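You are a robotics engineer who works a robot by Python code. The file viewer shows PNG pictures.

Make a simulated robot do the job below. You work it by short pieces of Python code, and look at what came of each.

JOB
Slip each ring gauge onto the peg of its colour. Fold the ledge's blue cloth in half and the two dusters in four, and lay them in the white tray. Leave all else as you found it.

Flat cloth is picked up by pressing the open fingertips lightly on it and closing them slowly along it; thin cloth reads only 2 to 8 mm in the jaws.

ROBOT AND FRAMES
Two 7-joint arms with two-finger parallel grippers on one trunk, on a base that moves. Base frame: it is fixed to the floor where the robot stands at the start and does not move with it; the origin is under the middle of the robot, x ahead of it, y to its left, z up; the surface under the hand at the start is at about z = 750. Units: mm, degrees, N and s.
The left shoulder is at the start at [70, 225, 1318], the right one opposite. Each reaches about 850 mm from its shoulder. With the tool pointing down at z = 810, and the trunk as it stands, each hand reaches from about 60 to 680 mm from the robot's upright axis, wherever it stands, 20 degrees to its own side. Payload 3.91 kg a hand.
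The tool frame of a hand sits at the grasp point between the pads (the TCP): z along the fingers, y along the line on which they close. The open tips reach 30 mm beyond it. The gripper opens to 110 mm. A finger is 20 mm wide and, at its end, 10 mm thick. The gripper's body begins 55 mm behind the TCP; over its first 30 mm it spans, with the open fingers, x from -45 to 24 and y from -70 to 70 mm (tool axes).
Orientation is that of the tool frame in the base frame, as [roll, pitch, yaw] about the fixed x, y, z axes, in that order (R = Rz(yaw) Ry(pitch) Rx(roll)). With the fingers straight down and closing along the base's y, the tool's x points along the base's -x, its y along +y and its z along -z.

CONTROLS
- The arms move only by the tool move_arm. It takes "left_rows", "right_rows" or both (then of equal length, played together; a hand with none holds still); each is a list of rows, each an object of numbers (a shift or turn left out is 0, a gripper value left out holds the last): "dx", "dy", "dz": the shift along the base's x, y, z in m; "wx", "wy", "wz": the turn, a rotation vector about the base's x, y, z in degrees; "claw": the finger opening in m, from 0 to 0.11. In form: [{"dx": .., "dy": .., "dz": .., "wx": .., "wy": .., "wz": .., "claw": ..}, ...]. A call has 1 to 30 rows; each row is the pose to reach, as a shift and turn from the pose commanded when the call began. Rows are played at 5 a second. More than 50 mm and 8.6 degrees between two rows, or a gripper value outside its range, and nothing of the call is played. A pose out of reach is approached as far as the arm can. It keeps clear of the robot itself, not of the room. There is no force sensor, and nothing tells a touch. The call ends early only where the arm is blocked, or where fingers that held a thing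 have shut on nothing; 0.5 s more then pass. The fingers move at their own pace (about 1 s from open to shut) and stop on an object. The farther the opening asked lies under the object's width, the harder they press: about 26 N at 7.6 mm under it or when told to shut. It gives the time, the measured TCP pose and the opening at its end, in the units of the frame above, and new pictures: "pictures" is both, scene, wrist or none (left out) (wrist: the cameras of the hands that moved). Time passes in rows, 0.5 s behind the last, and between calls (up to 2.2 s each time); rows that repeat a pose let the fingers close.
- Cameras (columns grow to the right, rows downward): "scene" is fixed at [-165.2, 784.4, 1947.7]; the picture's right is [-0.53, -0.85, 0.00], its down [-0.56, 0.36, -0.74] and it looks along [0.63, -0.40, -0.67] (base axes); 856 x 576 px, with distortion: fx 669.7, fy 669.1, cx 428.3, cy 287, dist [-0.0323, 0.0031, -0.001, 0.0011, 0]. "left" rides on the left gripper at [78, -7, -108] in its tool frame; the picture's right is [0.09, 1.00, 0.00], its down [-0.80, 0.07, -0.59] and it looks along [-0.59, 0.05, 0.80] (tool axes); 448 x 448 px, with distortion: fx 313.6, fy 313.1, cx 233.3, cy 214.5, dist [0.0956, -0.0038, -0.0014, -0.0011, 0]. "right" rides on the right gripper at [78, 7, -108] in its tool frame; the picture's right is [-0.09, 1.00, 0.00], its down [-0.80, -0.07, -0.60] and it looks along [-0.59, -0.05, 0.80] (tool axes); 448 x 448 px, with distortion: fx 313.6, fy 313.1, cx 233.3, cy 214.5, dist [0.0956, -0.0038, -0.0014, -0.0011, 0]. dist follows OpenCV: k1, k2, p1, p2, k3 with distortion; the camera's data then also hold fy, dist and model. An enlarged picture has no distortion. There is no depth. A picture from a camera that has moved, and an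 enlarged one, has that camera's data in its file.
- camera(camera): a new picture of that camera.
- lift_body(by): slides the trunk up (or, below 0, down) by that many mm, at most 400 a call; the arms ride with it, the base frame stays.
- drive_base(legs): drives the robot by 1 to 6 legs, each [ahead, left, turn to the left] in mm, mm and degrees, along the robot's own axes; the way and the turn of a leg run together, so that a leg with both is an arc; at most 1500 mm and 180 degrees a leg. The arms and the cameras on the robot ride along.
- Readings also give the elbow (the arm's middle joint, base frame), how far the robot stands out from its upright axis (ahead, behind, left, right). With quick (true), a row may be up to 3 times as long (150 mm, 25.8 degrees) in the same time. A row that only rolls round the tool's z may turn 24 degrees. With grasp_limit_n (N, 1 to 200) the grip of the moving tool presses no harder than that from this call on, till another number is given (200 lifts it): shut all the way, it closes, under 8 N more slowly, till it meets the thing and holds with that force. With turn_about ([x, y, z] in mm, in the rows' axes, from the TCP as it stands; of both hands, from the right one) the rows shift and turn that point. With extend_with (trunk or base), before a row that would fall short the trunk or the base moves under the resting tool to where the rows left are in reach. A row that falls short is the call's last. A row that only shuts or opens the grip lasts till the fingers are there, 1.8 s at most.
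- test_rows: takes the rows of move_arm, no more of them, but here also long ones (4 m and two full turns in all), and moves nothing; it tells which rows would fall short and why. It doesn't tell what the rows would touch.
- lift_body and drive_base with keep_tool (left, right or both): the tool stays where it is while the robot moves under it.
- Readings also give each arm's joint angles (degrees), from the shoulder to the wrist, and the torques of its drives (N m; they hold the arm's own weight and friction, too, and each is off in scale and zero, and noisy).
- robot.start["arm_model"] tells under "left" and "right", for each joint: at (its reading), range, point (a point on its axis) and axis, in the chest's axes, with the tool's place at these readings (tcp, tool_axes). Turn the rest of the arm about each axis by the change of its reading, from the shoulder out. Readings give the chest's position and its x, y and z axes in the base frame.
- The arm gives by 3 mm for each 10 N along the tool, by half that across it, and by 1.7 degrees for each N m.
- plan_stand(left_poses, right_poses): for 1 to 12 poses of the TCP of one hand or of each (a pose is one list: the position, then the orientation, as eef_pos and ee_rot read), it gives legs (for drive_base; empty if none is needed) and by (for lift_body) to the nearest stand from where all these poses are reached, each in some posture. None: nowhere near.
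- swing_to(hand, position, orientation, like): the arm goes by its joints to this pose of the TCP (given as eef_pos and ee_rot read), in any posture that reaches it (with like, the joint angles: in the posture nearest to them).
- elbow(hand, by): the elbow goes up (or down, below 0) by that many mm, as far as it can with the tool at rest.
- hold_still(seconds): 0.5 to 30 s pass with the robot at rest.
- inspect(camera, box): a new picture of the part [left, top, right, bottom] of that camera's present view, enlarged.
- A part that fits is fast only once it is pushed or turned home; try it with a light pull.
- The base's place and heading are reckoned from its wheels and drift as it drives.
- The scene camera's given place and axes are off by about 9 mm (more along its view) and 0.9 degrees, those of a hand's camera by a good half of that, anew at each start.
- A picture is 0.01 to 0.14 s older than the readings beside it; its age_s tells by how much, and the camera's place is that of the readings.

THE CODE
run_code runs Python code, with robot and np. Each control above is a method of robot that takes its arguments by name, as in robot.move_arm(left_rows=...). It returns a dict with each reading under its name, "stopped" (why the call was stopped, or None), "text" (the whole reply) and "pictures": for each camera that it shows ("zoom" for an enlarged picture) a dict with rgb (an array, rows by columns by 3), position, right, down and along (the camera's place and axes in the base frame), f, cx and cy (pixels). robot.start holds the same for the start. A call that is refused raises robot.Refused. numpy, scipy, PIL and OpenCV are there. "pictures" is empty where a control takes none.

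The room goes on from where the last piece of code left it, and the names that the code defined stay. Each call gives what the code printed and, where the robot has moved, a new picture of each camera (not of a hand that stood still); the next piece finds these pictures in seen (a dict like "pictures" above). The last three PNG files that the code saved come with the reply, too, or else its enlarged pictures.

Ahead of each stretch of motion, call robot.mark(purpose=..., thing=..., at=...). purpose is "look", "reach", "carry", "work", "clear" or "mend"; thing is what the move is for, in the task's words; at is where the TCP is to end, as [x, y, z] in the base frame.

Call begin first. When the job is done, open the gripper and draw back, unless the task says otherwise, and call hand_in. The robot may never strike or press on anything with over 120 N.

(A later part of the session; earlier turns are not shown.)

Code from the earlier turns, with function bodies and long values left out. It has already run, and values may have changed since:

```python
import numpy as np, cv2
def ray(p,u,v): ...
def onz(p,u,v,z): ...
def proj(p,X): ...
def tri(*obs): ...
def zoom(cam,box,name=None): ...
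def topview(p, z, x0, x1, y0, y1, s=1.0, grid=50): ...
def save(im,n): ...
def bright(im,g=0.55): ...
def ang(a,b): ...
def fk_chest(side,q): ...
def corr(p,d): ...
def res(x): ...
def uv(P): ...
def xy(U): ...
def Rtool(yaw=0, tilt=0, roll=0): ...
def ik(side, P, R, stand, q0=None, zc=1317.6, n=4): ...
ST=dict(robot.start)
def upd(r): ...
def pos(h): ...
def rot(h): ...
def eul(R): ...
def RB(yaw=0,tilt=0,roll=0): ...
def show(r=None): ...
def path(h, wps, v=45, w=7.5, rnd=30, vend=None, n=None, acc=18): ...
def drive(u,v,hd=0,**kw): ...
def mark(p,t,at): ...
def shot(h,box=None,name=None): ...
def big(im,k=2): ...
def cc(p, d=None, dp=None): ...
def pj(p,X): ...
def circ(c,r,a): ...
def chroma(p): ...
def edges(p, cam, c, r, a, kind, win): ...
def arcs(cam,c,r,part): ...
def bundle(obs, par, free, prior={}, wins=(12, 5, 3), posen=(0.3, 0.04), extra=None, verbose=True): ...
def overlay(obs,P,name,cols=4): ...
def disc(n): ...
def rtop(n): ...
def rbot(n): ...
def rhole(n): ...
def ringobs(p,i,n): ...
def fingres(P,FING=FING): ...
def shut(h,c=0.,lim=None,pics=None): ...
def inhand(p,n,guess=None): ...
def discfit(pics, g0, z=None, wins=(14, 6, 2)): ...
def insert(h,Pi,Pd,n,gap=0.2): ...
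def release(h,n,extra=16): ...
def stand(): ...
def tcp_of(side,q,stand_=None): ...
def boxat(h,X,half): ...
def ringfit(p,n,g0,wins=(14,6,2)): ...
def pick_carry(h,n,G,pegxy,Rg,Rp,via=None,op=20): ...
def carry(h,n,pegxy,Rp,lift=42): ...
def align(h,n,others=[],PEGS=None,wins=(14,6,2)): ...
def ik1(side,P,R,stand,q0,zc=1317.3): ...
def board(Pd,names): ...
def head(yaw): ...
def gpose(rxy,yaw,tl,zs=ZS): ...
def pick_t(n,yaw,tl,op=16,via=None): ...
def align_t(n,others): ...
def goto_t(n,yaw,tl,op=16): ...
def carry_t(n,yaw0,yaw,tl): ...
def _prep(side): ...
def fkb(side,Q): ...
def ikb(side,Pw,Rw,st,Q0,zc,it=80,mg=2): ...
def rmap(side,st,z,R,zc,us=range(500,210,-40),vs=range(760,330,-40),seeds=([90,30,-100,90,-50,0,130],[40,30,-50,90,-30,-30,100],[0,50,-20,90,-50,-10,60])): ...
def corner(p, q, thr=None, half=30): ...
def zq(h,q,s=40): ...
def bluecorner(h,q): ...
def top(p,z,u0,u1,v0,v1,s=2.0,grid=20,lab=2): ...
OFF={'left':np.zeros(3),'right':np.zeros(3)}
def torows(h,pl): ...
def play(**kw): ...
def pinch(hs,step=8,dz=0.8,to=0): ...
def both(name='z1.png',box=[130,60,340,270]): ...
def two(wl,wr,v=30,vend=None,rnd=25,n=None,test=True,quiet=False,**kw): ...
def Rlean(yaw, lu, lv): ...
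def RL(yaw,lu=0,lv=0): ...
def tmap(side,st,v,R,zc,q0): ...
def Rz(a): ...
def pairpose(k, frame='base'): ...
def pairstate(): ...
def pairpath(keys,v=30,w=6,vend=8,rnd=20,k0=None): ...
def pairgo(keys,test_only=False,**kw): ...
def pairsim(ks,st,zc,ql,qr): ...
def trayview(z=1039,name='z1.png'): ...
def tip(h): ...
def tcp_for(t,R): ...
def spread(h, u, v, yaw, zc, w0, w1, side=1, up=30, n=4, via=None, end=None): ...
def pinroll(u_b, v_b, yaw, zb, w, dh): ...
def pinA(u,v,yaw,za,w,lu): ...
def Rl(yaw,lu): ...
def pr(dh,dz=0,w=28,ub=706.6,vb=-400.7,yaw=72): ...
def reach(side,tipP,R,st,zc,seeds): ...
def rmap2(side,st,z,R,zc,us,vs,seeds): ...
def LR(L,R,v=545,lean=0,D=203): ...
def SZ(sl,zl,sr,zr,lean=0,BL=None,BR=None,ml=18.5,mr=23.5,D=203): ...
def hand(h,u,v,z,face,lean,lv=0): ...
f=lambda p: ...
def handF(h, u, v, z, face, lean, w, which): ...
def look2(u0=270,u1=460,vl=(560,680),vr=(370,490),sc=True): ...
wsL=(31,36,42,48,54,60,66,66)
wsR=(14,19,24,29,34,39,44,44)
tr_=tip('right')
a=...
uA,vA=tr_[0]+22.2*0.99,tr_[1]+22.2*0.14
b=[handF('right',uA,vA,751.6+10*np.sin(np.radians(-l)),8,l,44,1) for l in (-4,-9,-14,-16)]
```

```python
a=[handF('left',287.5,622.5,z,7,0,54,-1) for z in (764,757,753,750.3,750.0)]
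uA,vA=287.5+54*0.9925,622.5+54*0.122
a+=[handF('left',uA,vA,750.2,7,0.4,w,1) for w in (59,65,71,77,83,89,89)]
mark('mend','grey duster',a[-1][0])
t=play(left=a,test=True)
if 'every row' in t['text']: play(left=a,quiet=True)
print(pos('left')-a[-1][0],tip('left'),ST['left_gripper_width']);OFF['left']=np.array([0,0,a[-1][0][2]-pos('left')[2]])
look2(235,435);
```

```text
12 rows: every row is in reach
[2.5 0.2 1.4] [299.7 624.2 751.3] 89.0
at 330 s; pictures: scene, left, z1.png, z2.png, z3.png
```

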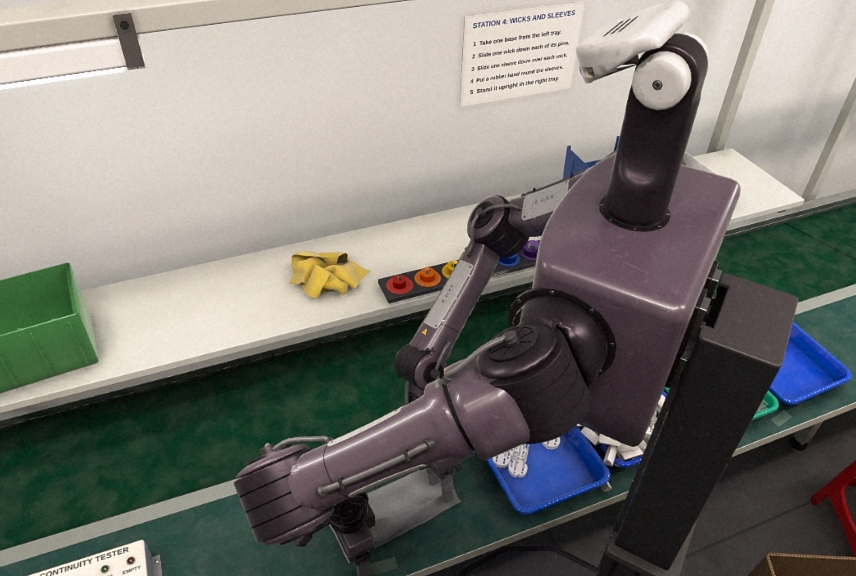

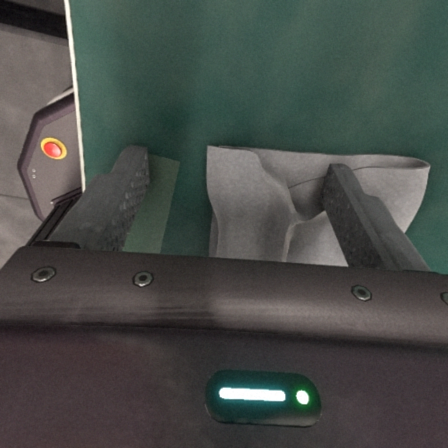

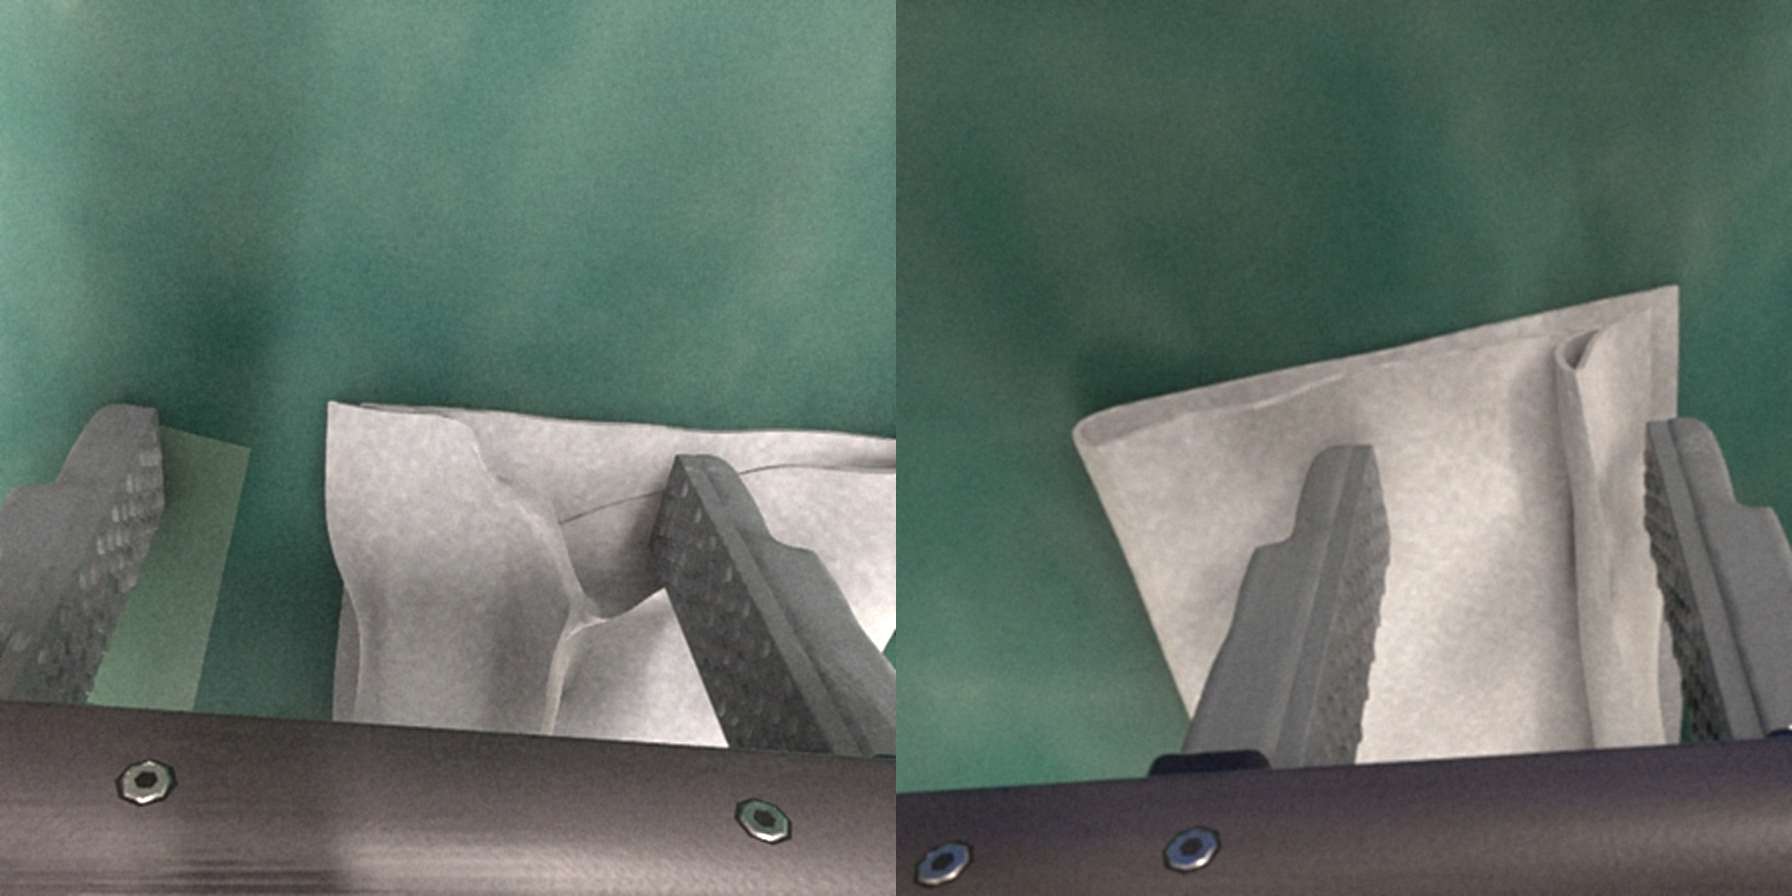

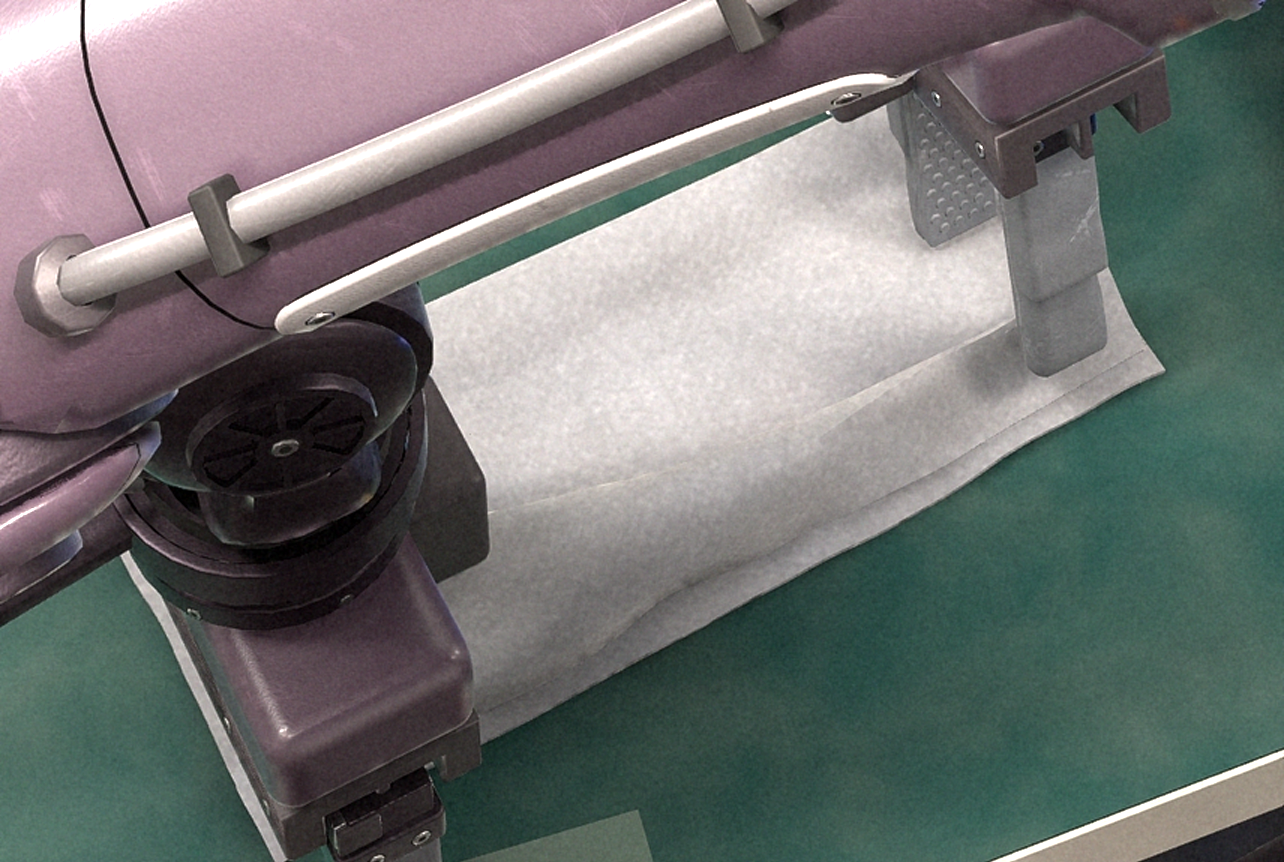

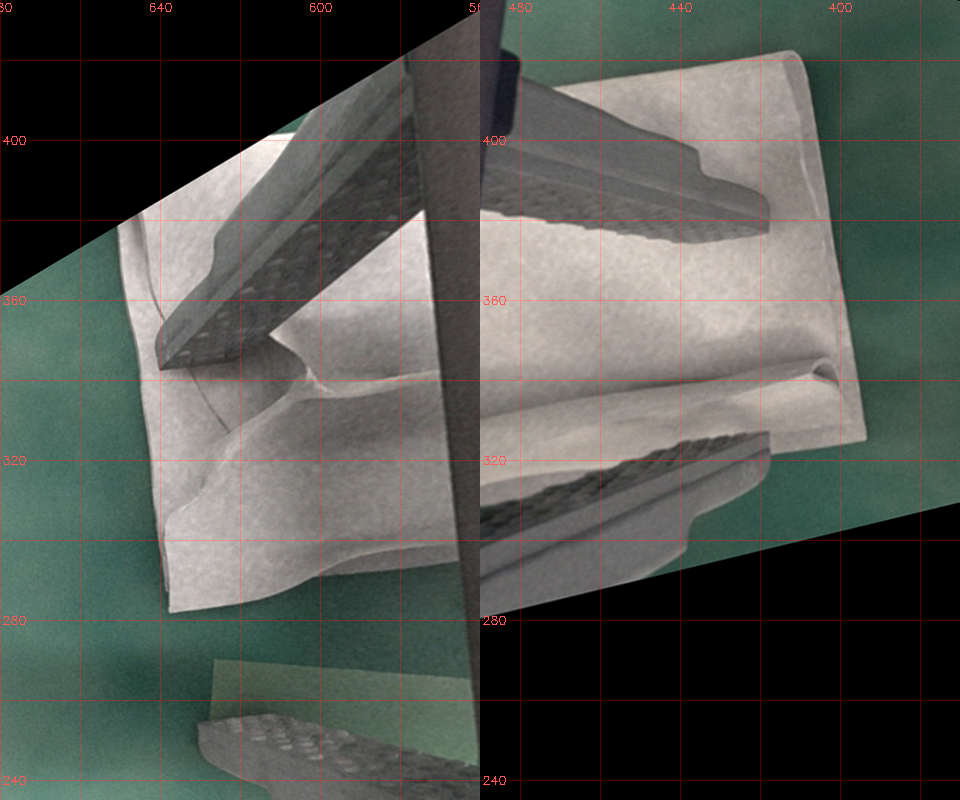

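```python
Pa=handF('left',311,625,751.8,7,-2.5,32,1);Pb=handF('right',330.7,418,755.2,8,-5,21,-1)
mark('mend','grey duster',Pa[0])
P=pos('left');Q=pos('right')
wl=[(P+[0,0,20],None,80),(Pa[0]+[0,0,22],Pa[1],32),(Pa[0],None,None)]
wr=[(Q+[0,0,14],None,40),(Pb[0]+[0,0,14],Pb[1],21),(Pb[0],None,None)]
two(wl,wr,v=14,vend=3,rnd=6,n=9,quiet=True)
print(pos('left')-Pa[0],tip('left'),pos('right')-Pb[0],tip('right'));OFF['left']=np.array([0,0,min(0,Pa[0][2]-pos('left')[2])])
def close2(bl=[150,80,320,230],br=[150,80,320,230]):
    a=shot('left',bl);b=shot('right',br);save(np.hstack([f(a),f(b)]),'z1.png');return a,b
close2();
```

```text
9 rows: every row is in reach
[-2.5 -0.3  0.8] [292.5 622.5 753.3] [-0.1 -0.3  0.4] [341.  419.  754.7]
at 332 s; pictures: scene, right, left, z1.png
```

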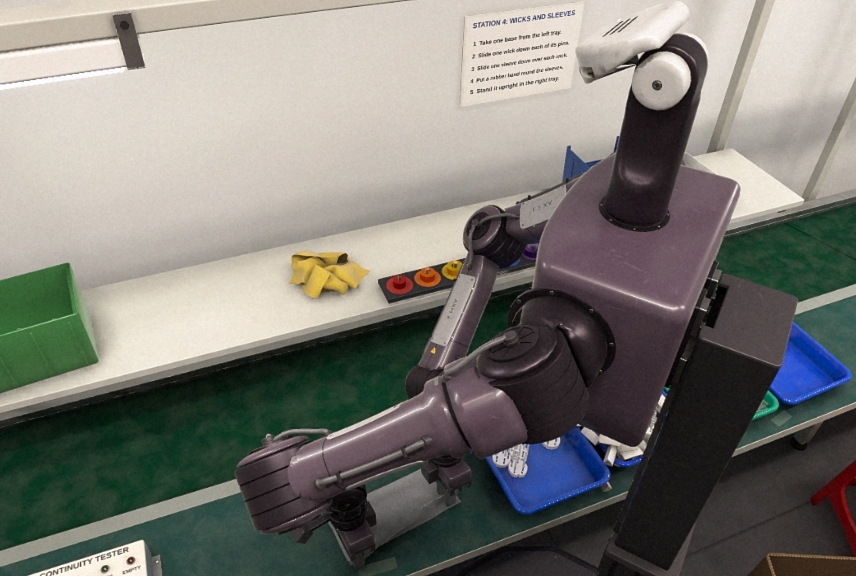

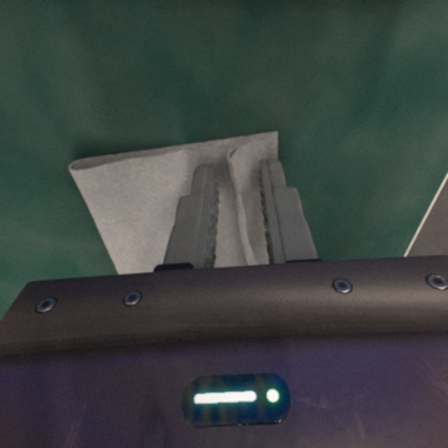

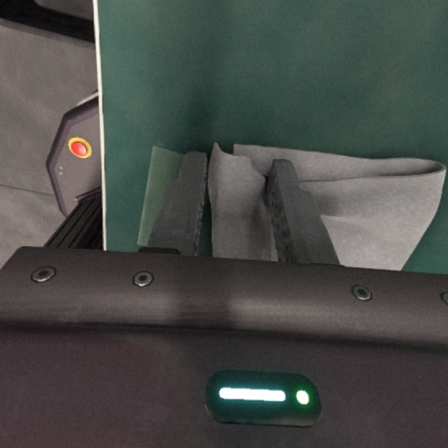

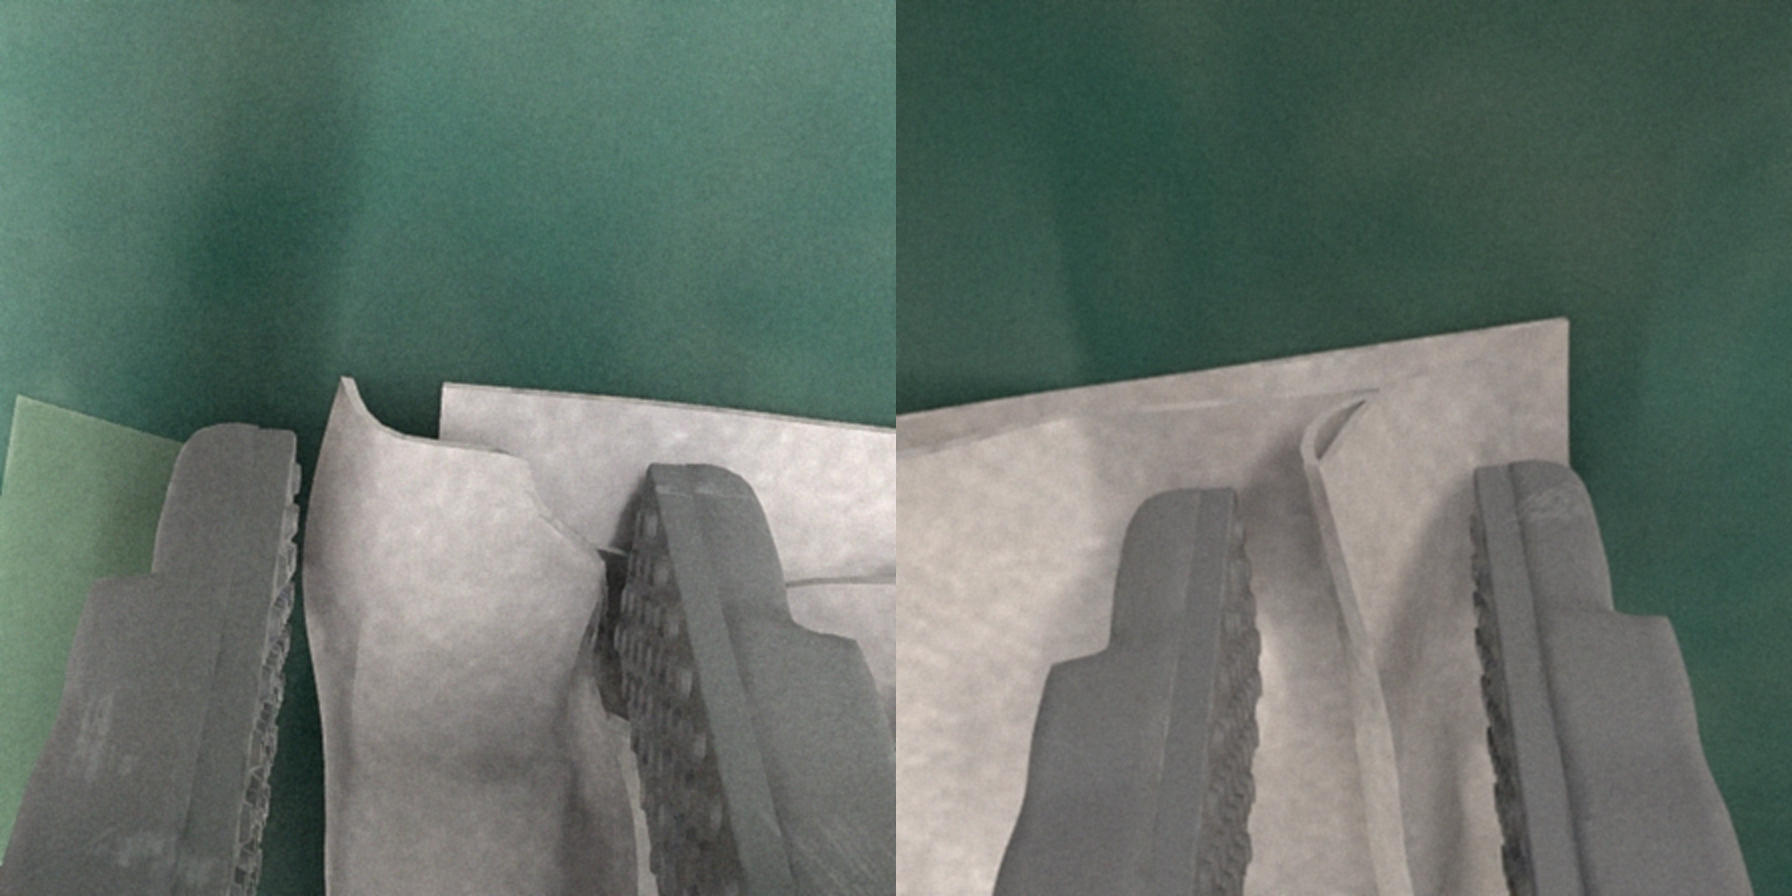

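```python
a=[handF('left',309,624.6,752.0+dz,7,-2.5,w,1)[:2]+(c,) for w,c,dz in ((28,28,0),(23,23,0),(18,18,0),(13,13,0.3),(10,8,0.8),(10,3,1.3),(10,0,1.5),(10,0,1.5),(10,0,1.5))]
b=[handF('right',331+du,418,755.2,8,-5,w,-1)[:2]+(c,) for w,c,du in ((21,21,0),(21,21,0),(17,17,0.5),(13,13,1),(10,8,1.5),(10,3,1.5),(10,0,1.5),(10,0,1.5),(10,0,1.5))]
play(left=a,right=b,quiet=True)
print(ST['left_gripper_width'],ST['right_gripper_width'],tip('left'),tip('right'))
close2();
```

```text
3.5 3.8 [303.3 624.3 753.6] [336.6 419.2 756.5]
at 340 s; pictures: scene, right, left, z1.png
```

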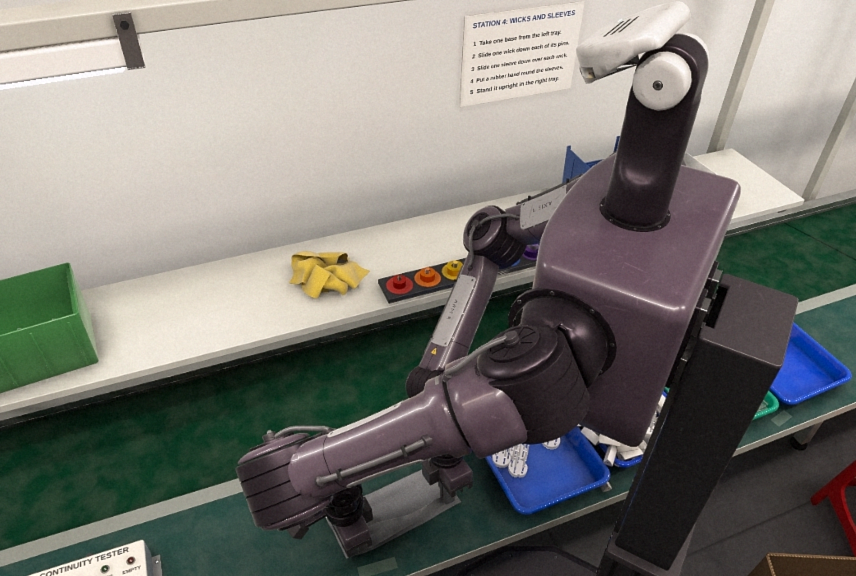

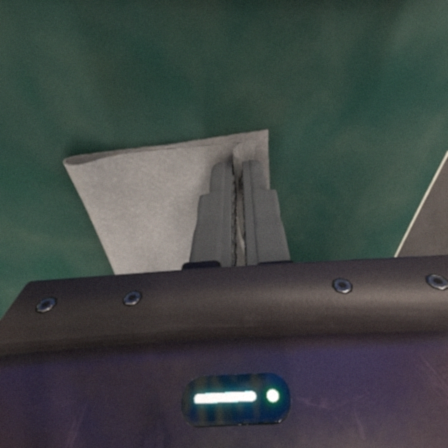

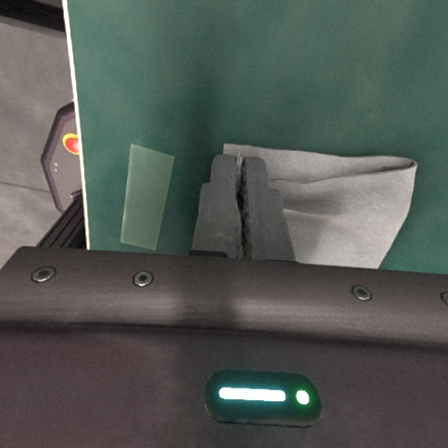

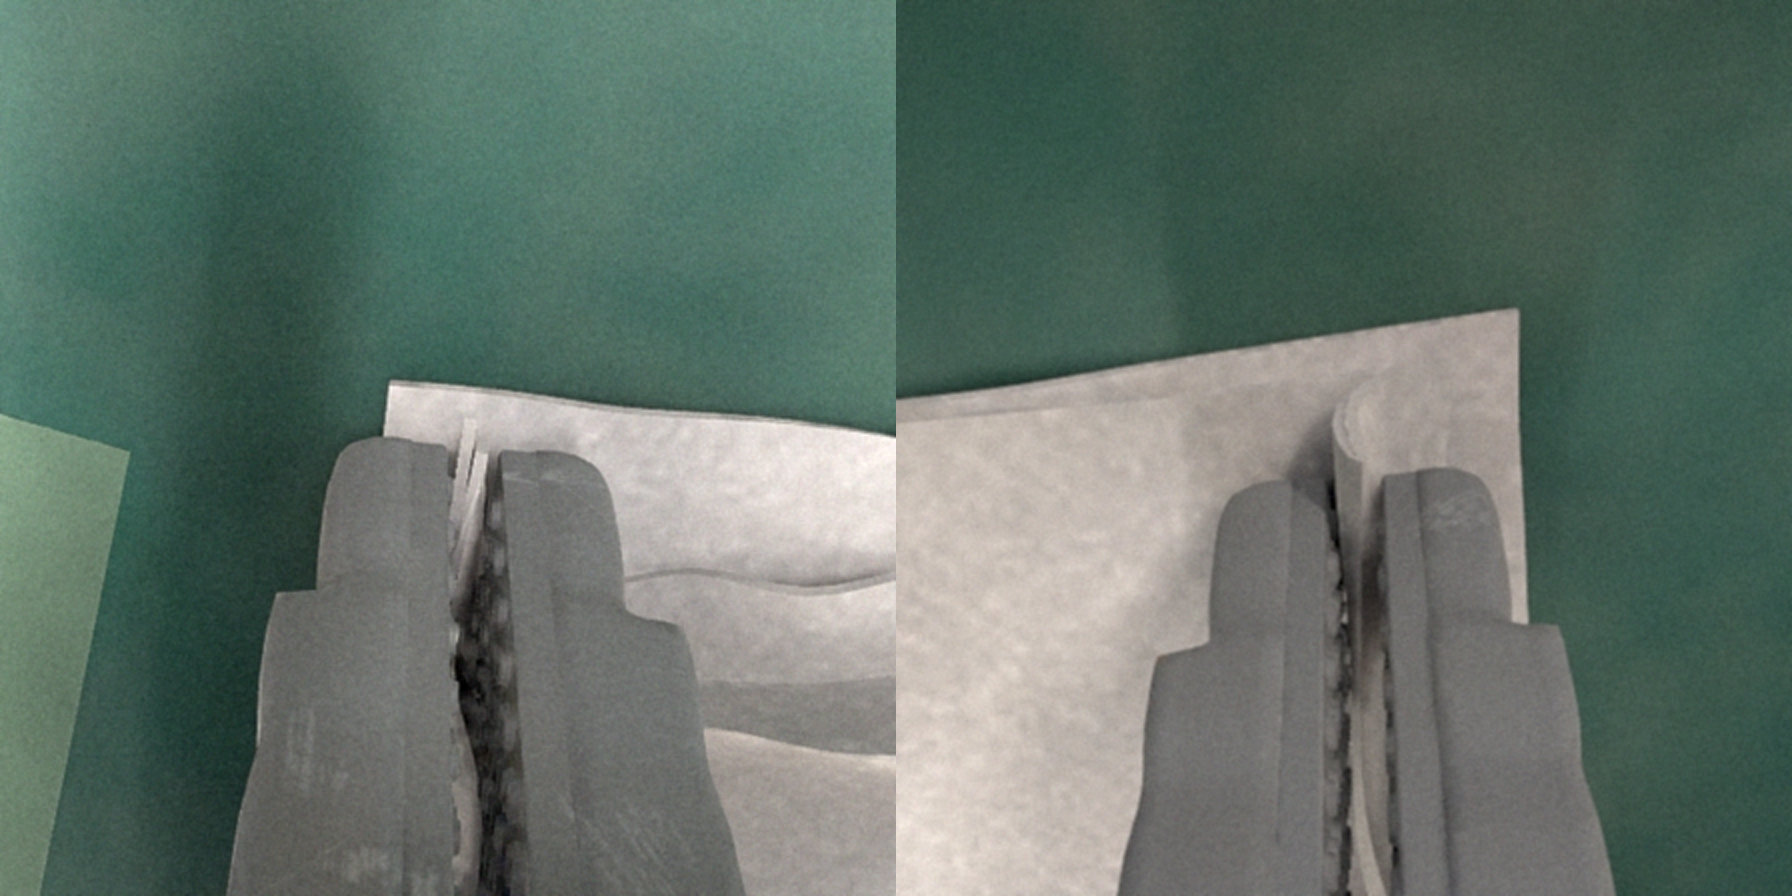

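```python
print(pairstate())
BLc=np.array([290,639.]);BRc=np.array([325,394.])
keys=[SZ(30,790,30,790,-4,ml=17,mr=24,D=207),SZ(90,835,90,838,0,ml=17,mr=24,D=207),SZ(140,835,142,840,4,ml=17,mr=24,D=207)]
print(np.round(keys,1))
mark('work','grey duster',xy([460,438,870]))
r=pairgo(keys,v=18,w=5,vend=6,rnd=18)
a=shot('left');b=shot('right');s=zoom('scene',[295,430,475,551])
save(cv2.convertScaleAbs(big(s['rgb'],1.5),alpha=1.6),'z2.png');save(cv2.convertScaleAbs(np.hstack([top(a,752,250,500,380,680,3),top(b,752,250,500,380,680,3)]),alpha=1.5),'z3.png');close2([130,70,330,230],[150,70,350,230]);
```

```text
[320.  521.7 755.1   9.2 207.8  -4.   -0.3   0.   -2.9]
[[336.7 524.2 790.    8.1 206.5  -4.    0.    0.    0. ]
 [396.1 532.7 836.5   8.1 206.5   0.    0.    0.   -3. ]
 [446.6 539.9 837.5   8.7 206.5   4.    0.    0.   -5. ]]
11 rows: every row is in reach
left uvz [429.8 641.5 864.2] rpy [176.   -0.1  89.3] w 3.2 q [  70.   31. -114.   81.  -49.  -14.   20.] el [ 192.  714. 1301.]
right uvz [461.2 437.7 867.8] rpy [-175.6    0.   -91.1] w 2.5 q [  69.    9. -119.   87.  -58.  -23.  106.] el [ 594.  241. 1284.]
t 342.2 base uv [161.2 233.1] 37.6 chest z 1399.9 stopped None
pair [447.7 540.  836.1   8.8 206.3   4.2   0.1  -0.   -3.6]
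at 342 s; pictures: scene, right, left, z2.png, z3.png, z1.png
```

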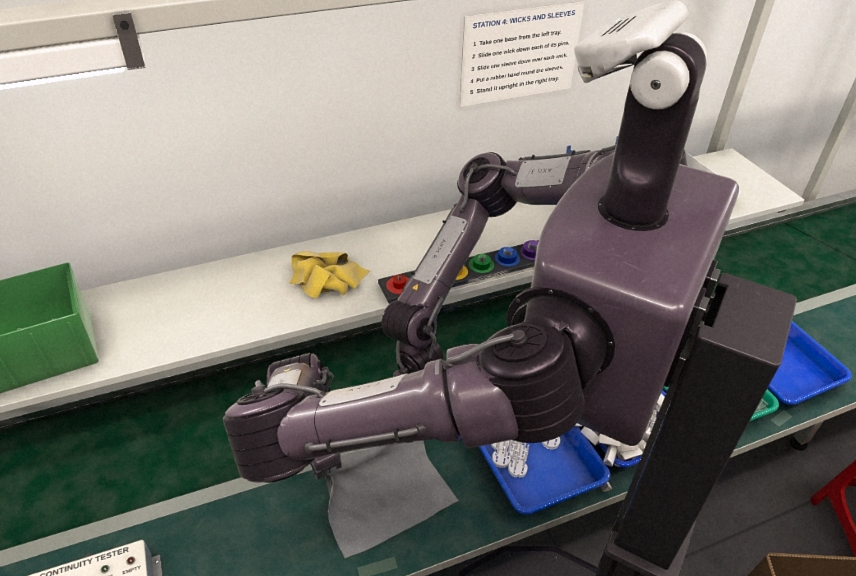

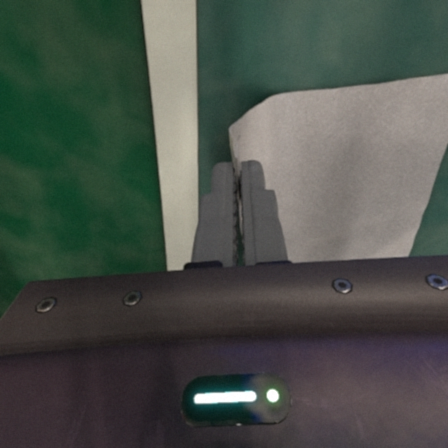

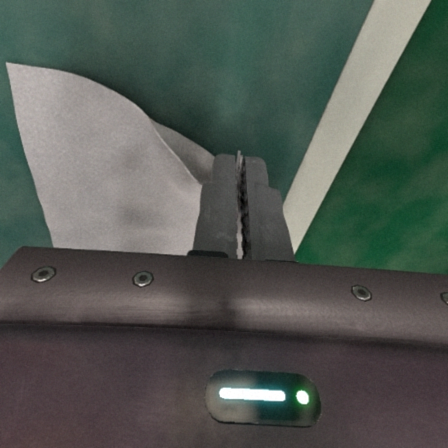

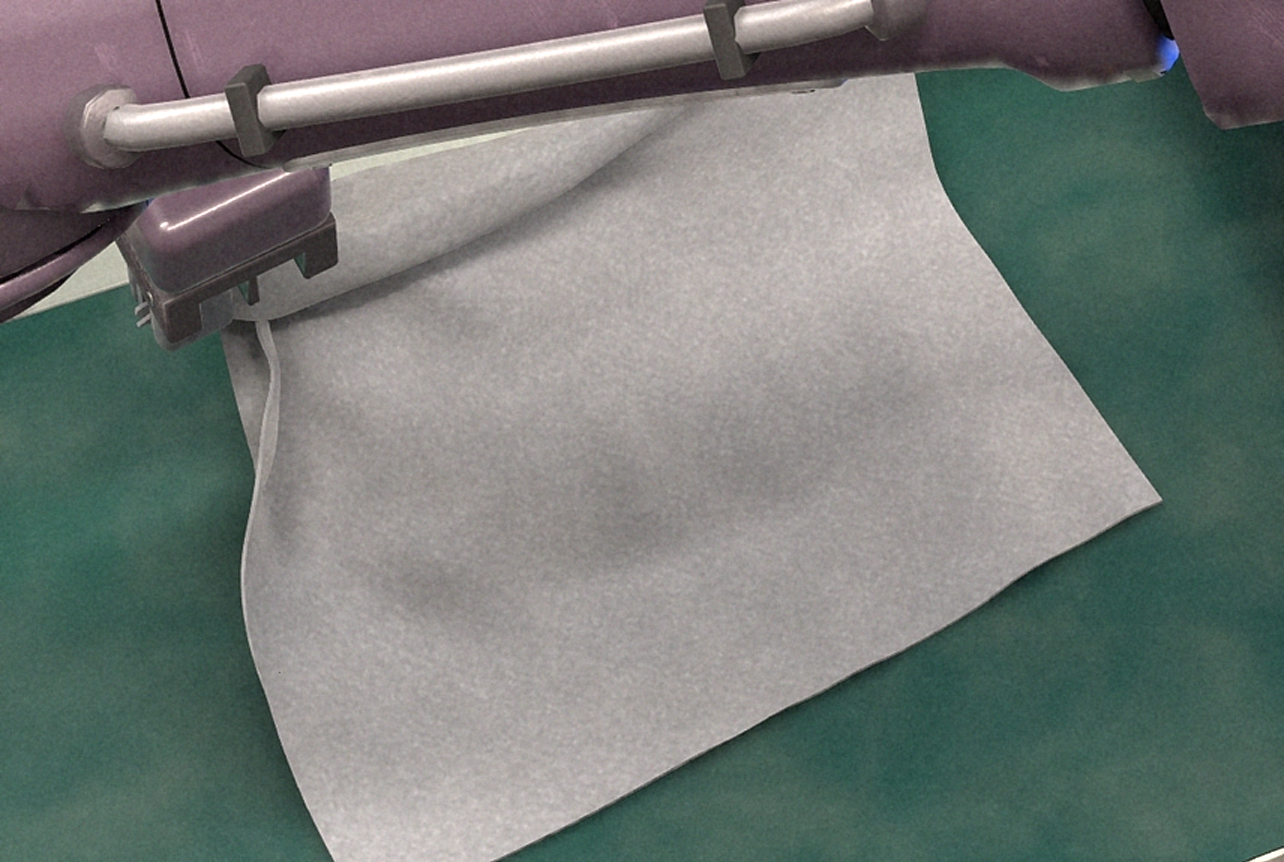

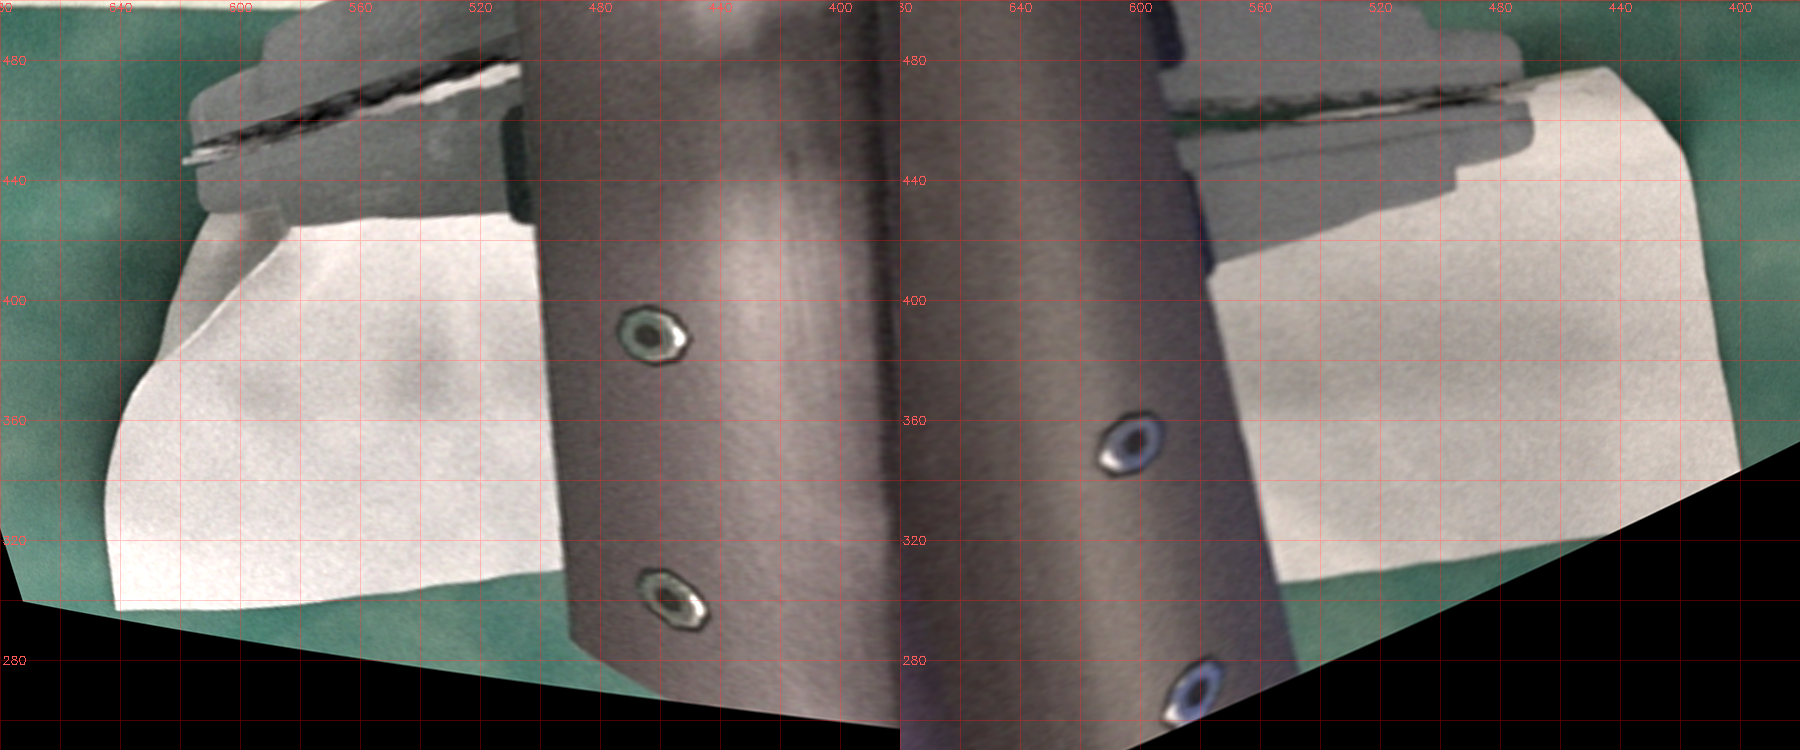

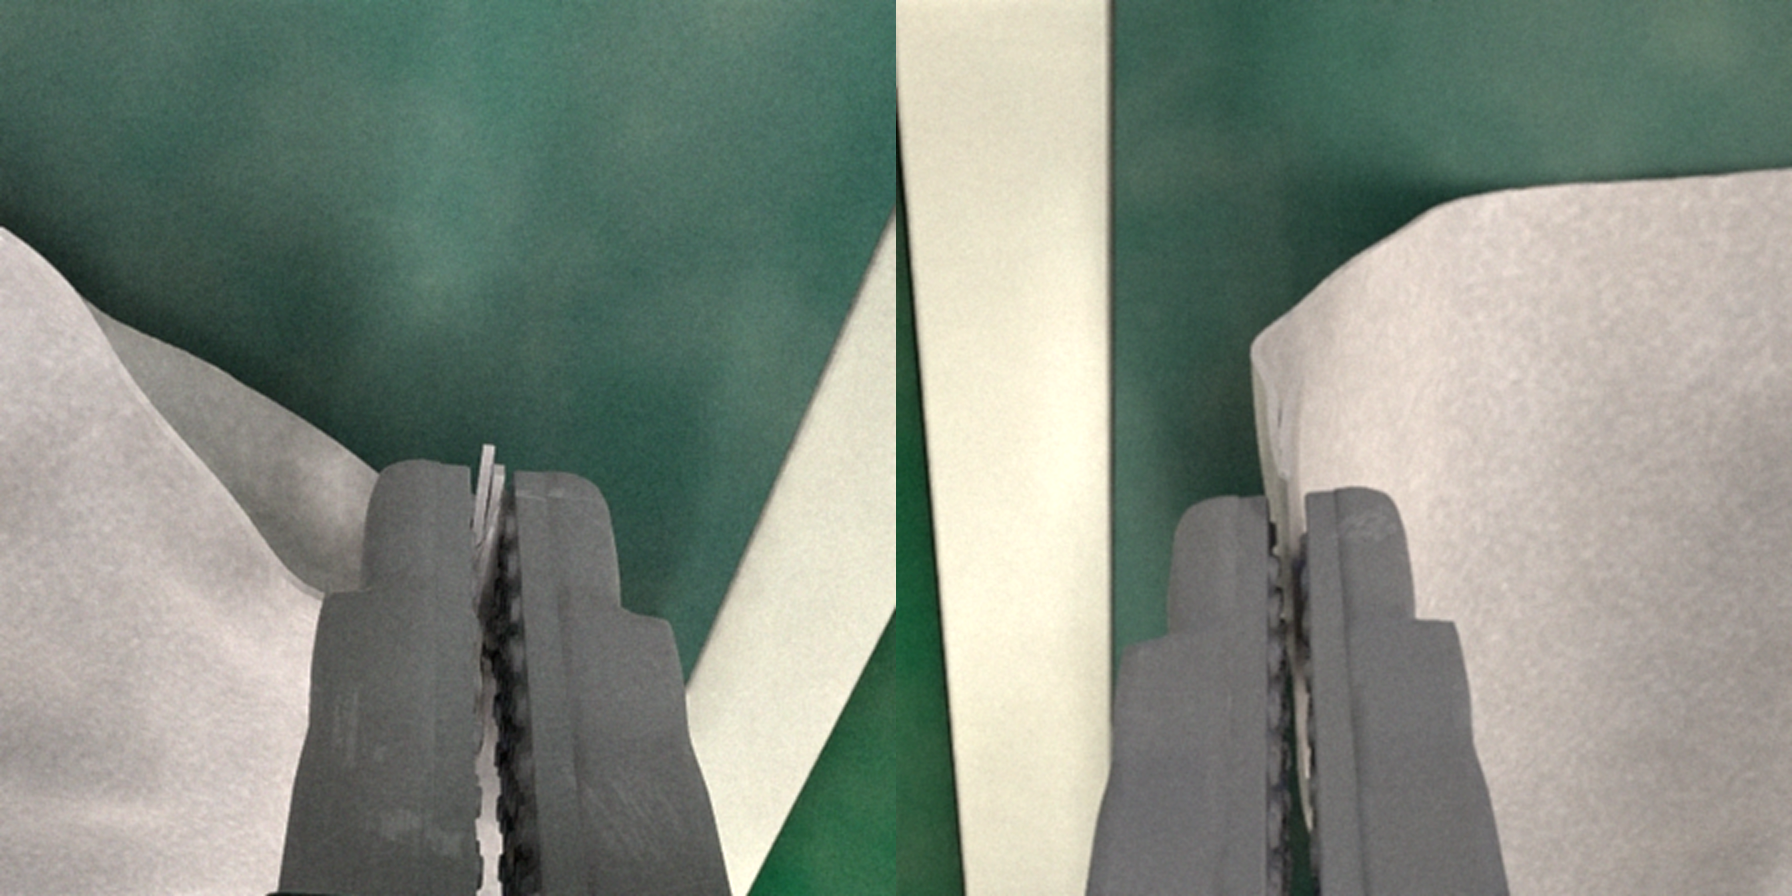

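```python
keys=[LR((455,890),(470,915),540,6,205),LR((490,942),(495,984),535,10,205),LR((520,938),(512,980),530,12,205)]
print(np.round(keys,1))
mark('mend','grey duster',xy([506,430,1010]))
r=pairgo(keys,v=24,w=5,vend=6,rnd=25)
a=shot('left',[150,0,350,200]);b=shot('right',[140,0,340,200]);s=zoom('scene',[295,400,475,521])
save(cv2.convertScaleAbs(big(s['rgb'],1.2),alpha=1.6),'z2.png');save(np.hstack([f(a),f(b)]),'z1.png')
```

```text
[[462.5 540.  902.5   4.2 203.5   6.    0.    0.  -25. ]
 [492.5 535.  963.    1.4 200.7  10.    0.    0.  -42. ]
 [516.  530.  959.   -2.3 200.7  12.    0.    0.  -42. ]]
9 rows: every row is in reach
left uvz [513.7 630.5 967.6] rpy [167.7  -0.2  77.7] w 3.2 q [  81.   30. -110.   86.  -53.  -10.   15.] el [ 212.  720. 1351.]
right uvz [ 504.7  429.6 1009.5] rpy [-168.2    0.  -101.9] w 2.5 q [  93.   12. -118.  107.  -71.  -14.  134.] el [ 620.  243. 1404.]
t 344.7 base uv [161.2 233.1] 37.6 chest z 1399.3 stopped None
pair [515.5 529.9 959.2  -2.6 201.2  12.    0.2   0.1 -41.8]
at 345 s; pictures: scene, right, left, z2.png, z1.png
```

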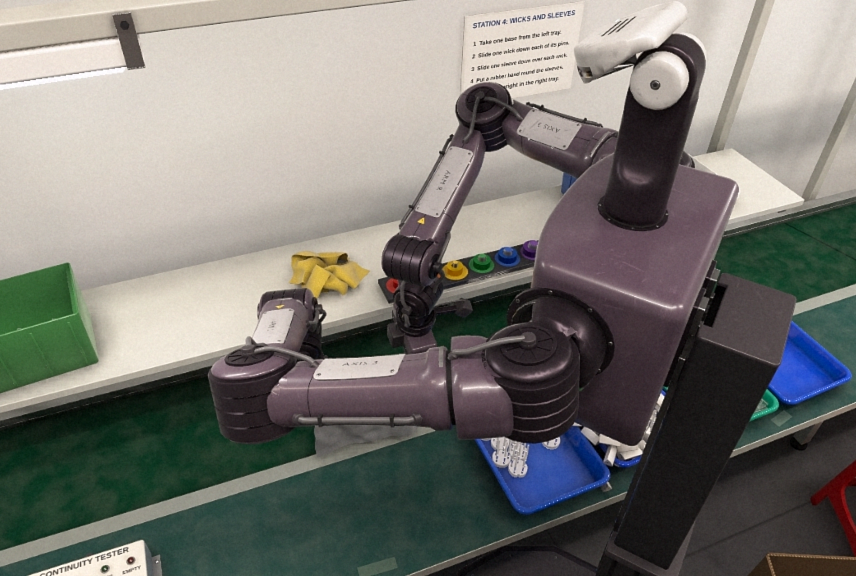

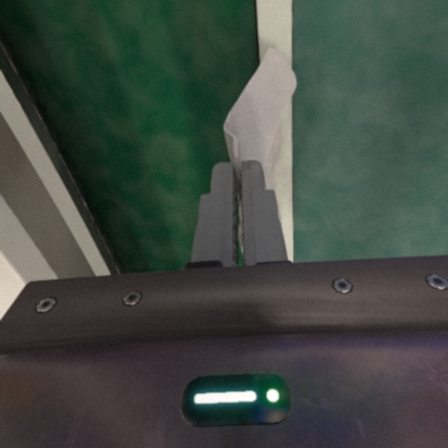

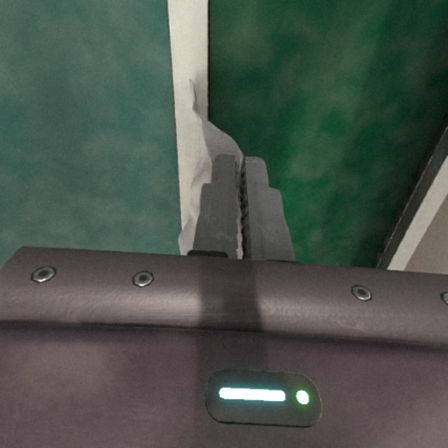

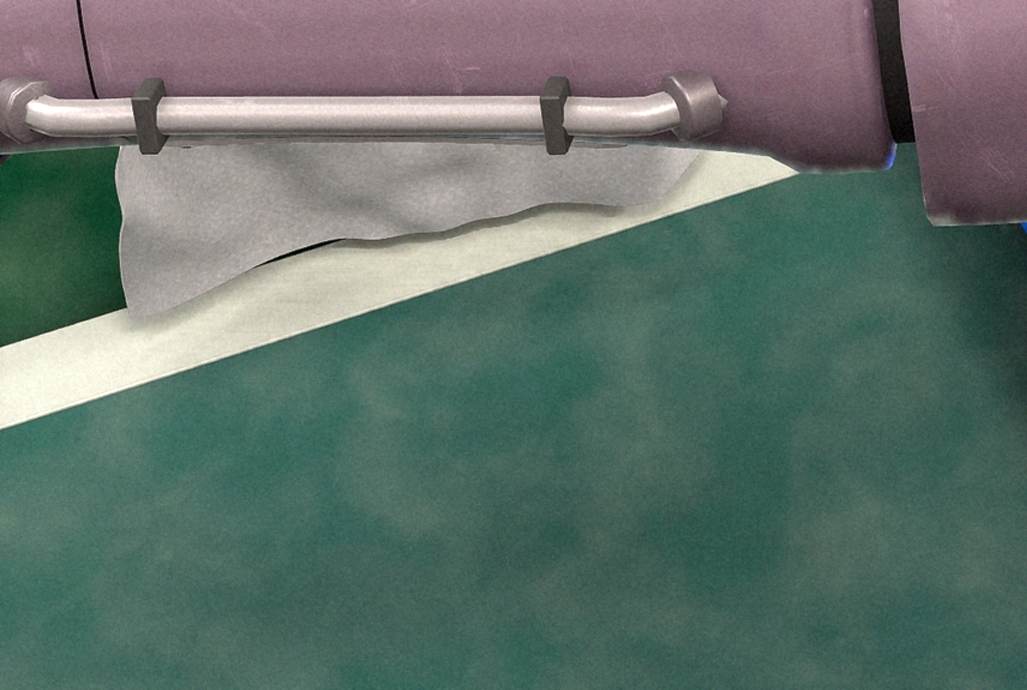

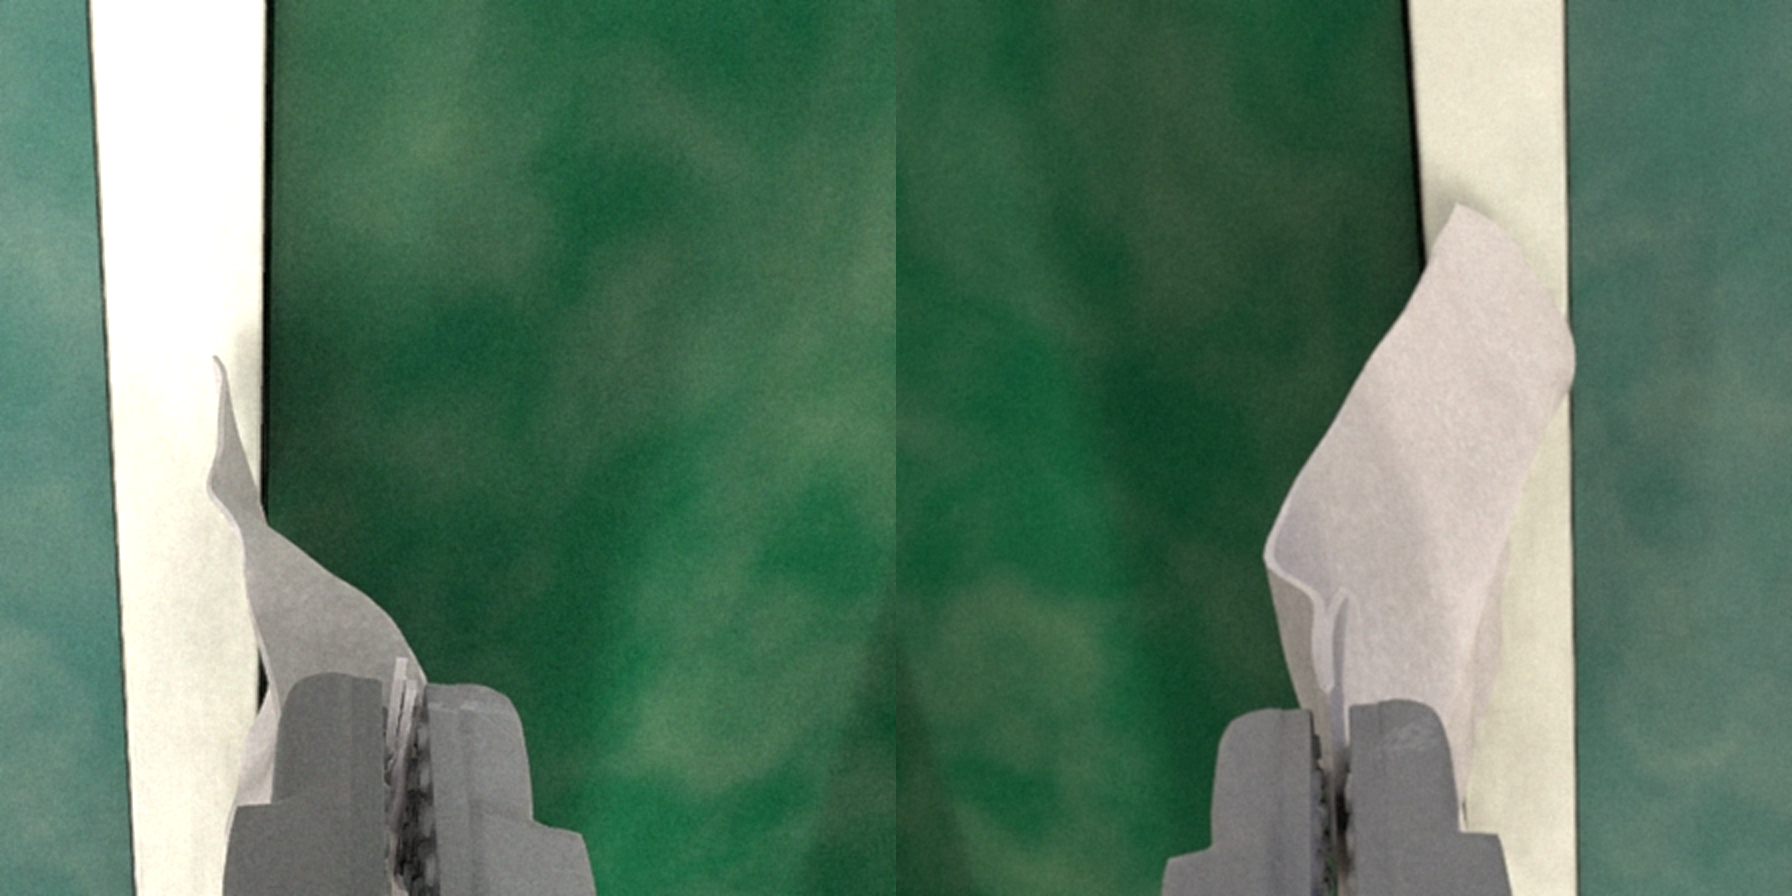

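```python
keys=[LR((506,926),(496,968),530,10,205),LR((440,904),(425,947),528,5,205),LR((385,861),(360,901),526,0,205),LR((342,797),(302,812),525,-2,205),LR((320,759),(274,759),525,-3,205)]
mark('mend','grey duster',xy([274,425,789]))
r=pairgo(keys,v=24,w=6,vend=5,rnd=22)
a=shot('left');b=shot('right');s=zoom('scene',[300,435,490,563])
save(cv2.convertScaleAbs(big(s['rgb'],1.5),alpha=1.6),'z2.png');save(cv2.convertScaleAbs(np.hstack([top(a,752,230,520,380,680,3),top(b,752,230,520,380,680,3)]),alpha=1.5),'z3.png');close2([130,70,400,230],[80,70,350,230]);
```

```text
16 rows: every row is in reach
left uvz [321.  625.1 789.3] rpy [-177.     0.1   67.4] w 3.2 q [  64.   33. -125.   82.  -41.  -15.   -1.] el [ 172.  711. 1275.]
right uvz [275.5 425.5 789.9] rpy [ 176.8    0.1 -112.9] w 2.8 q [  50.   -8. -123.   73.  -51.  -29.  132.] el [ 496.  274. 1201.]
t 348.8 base uv [161.2 233.2] 37.6 chest z 1399.7 stopped None
pair [296.7 525.6 759.6 -12.9 204.6  -3.1  -0.1   0.1  -0.6]
at 349 s; pictures: scene, right, left, z2.png, z3.png, z1.png
```

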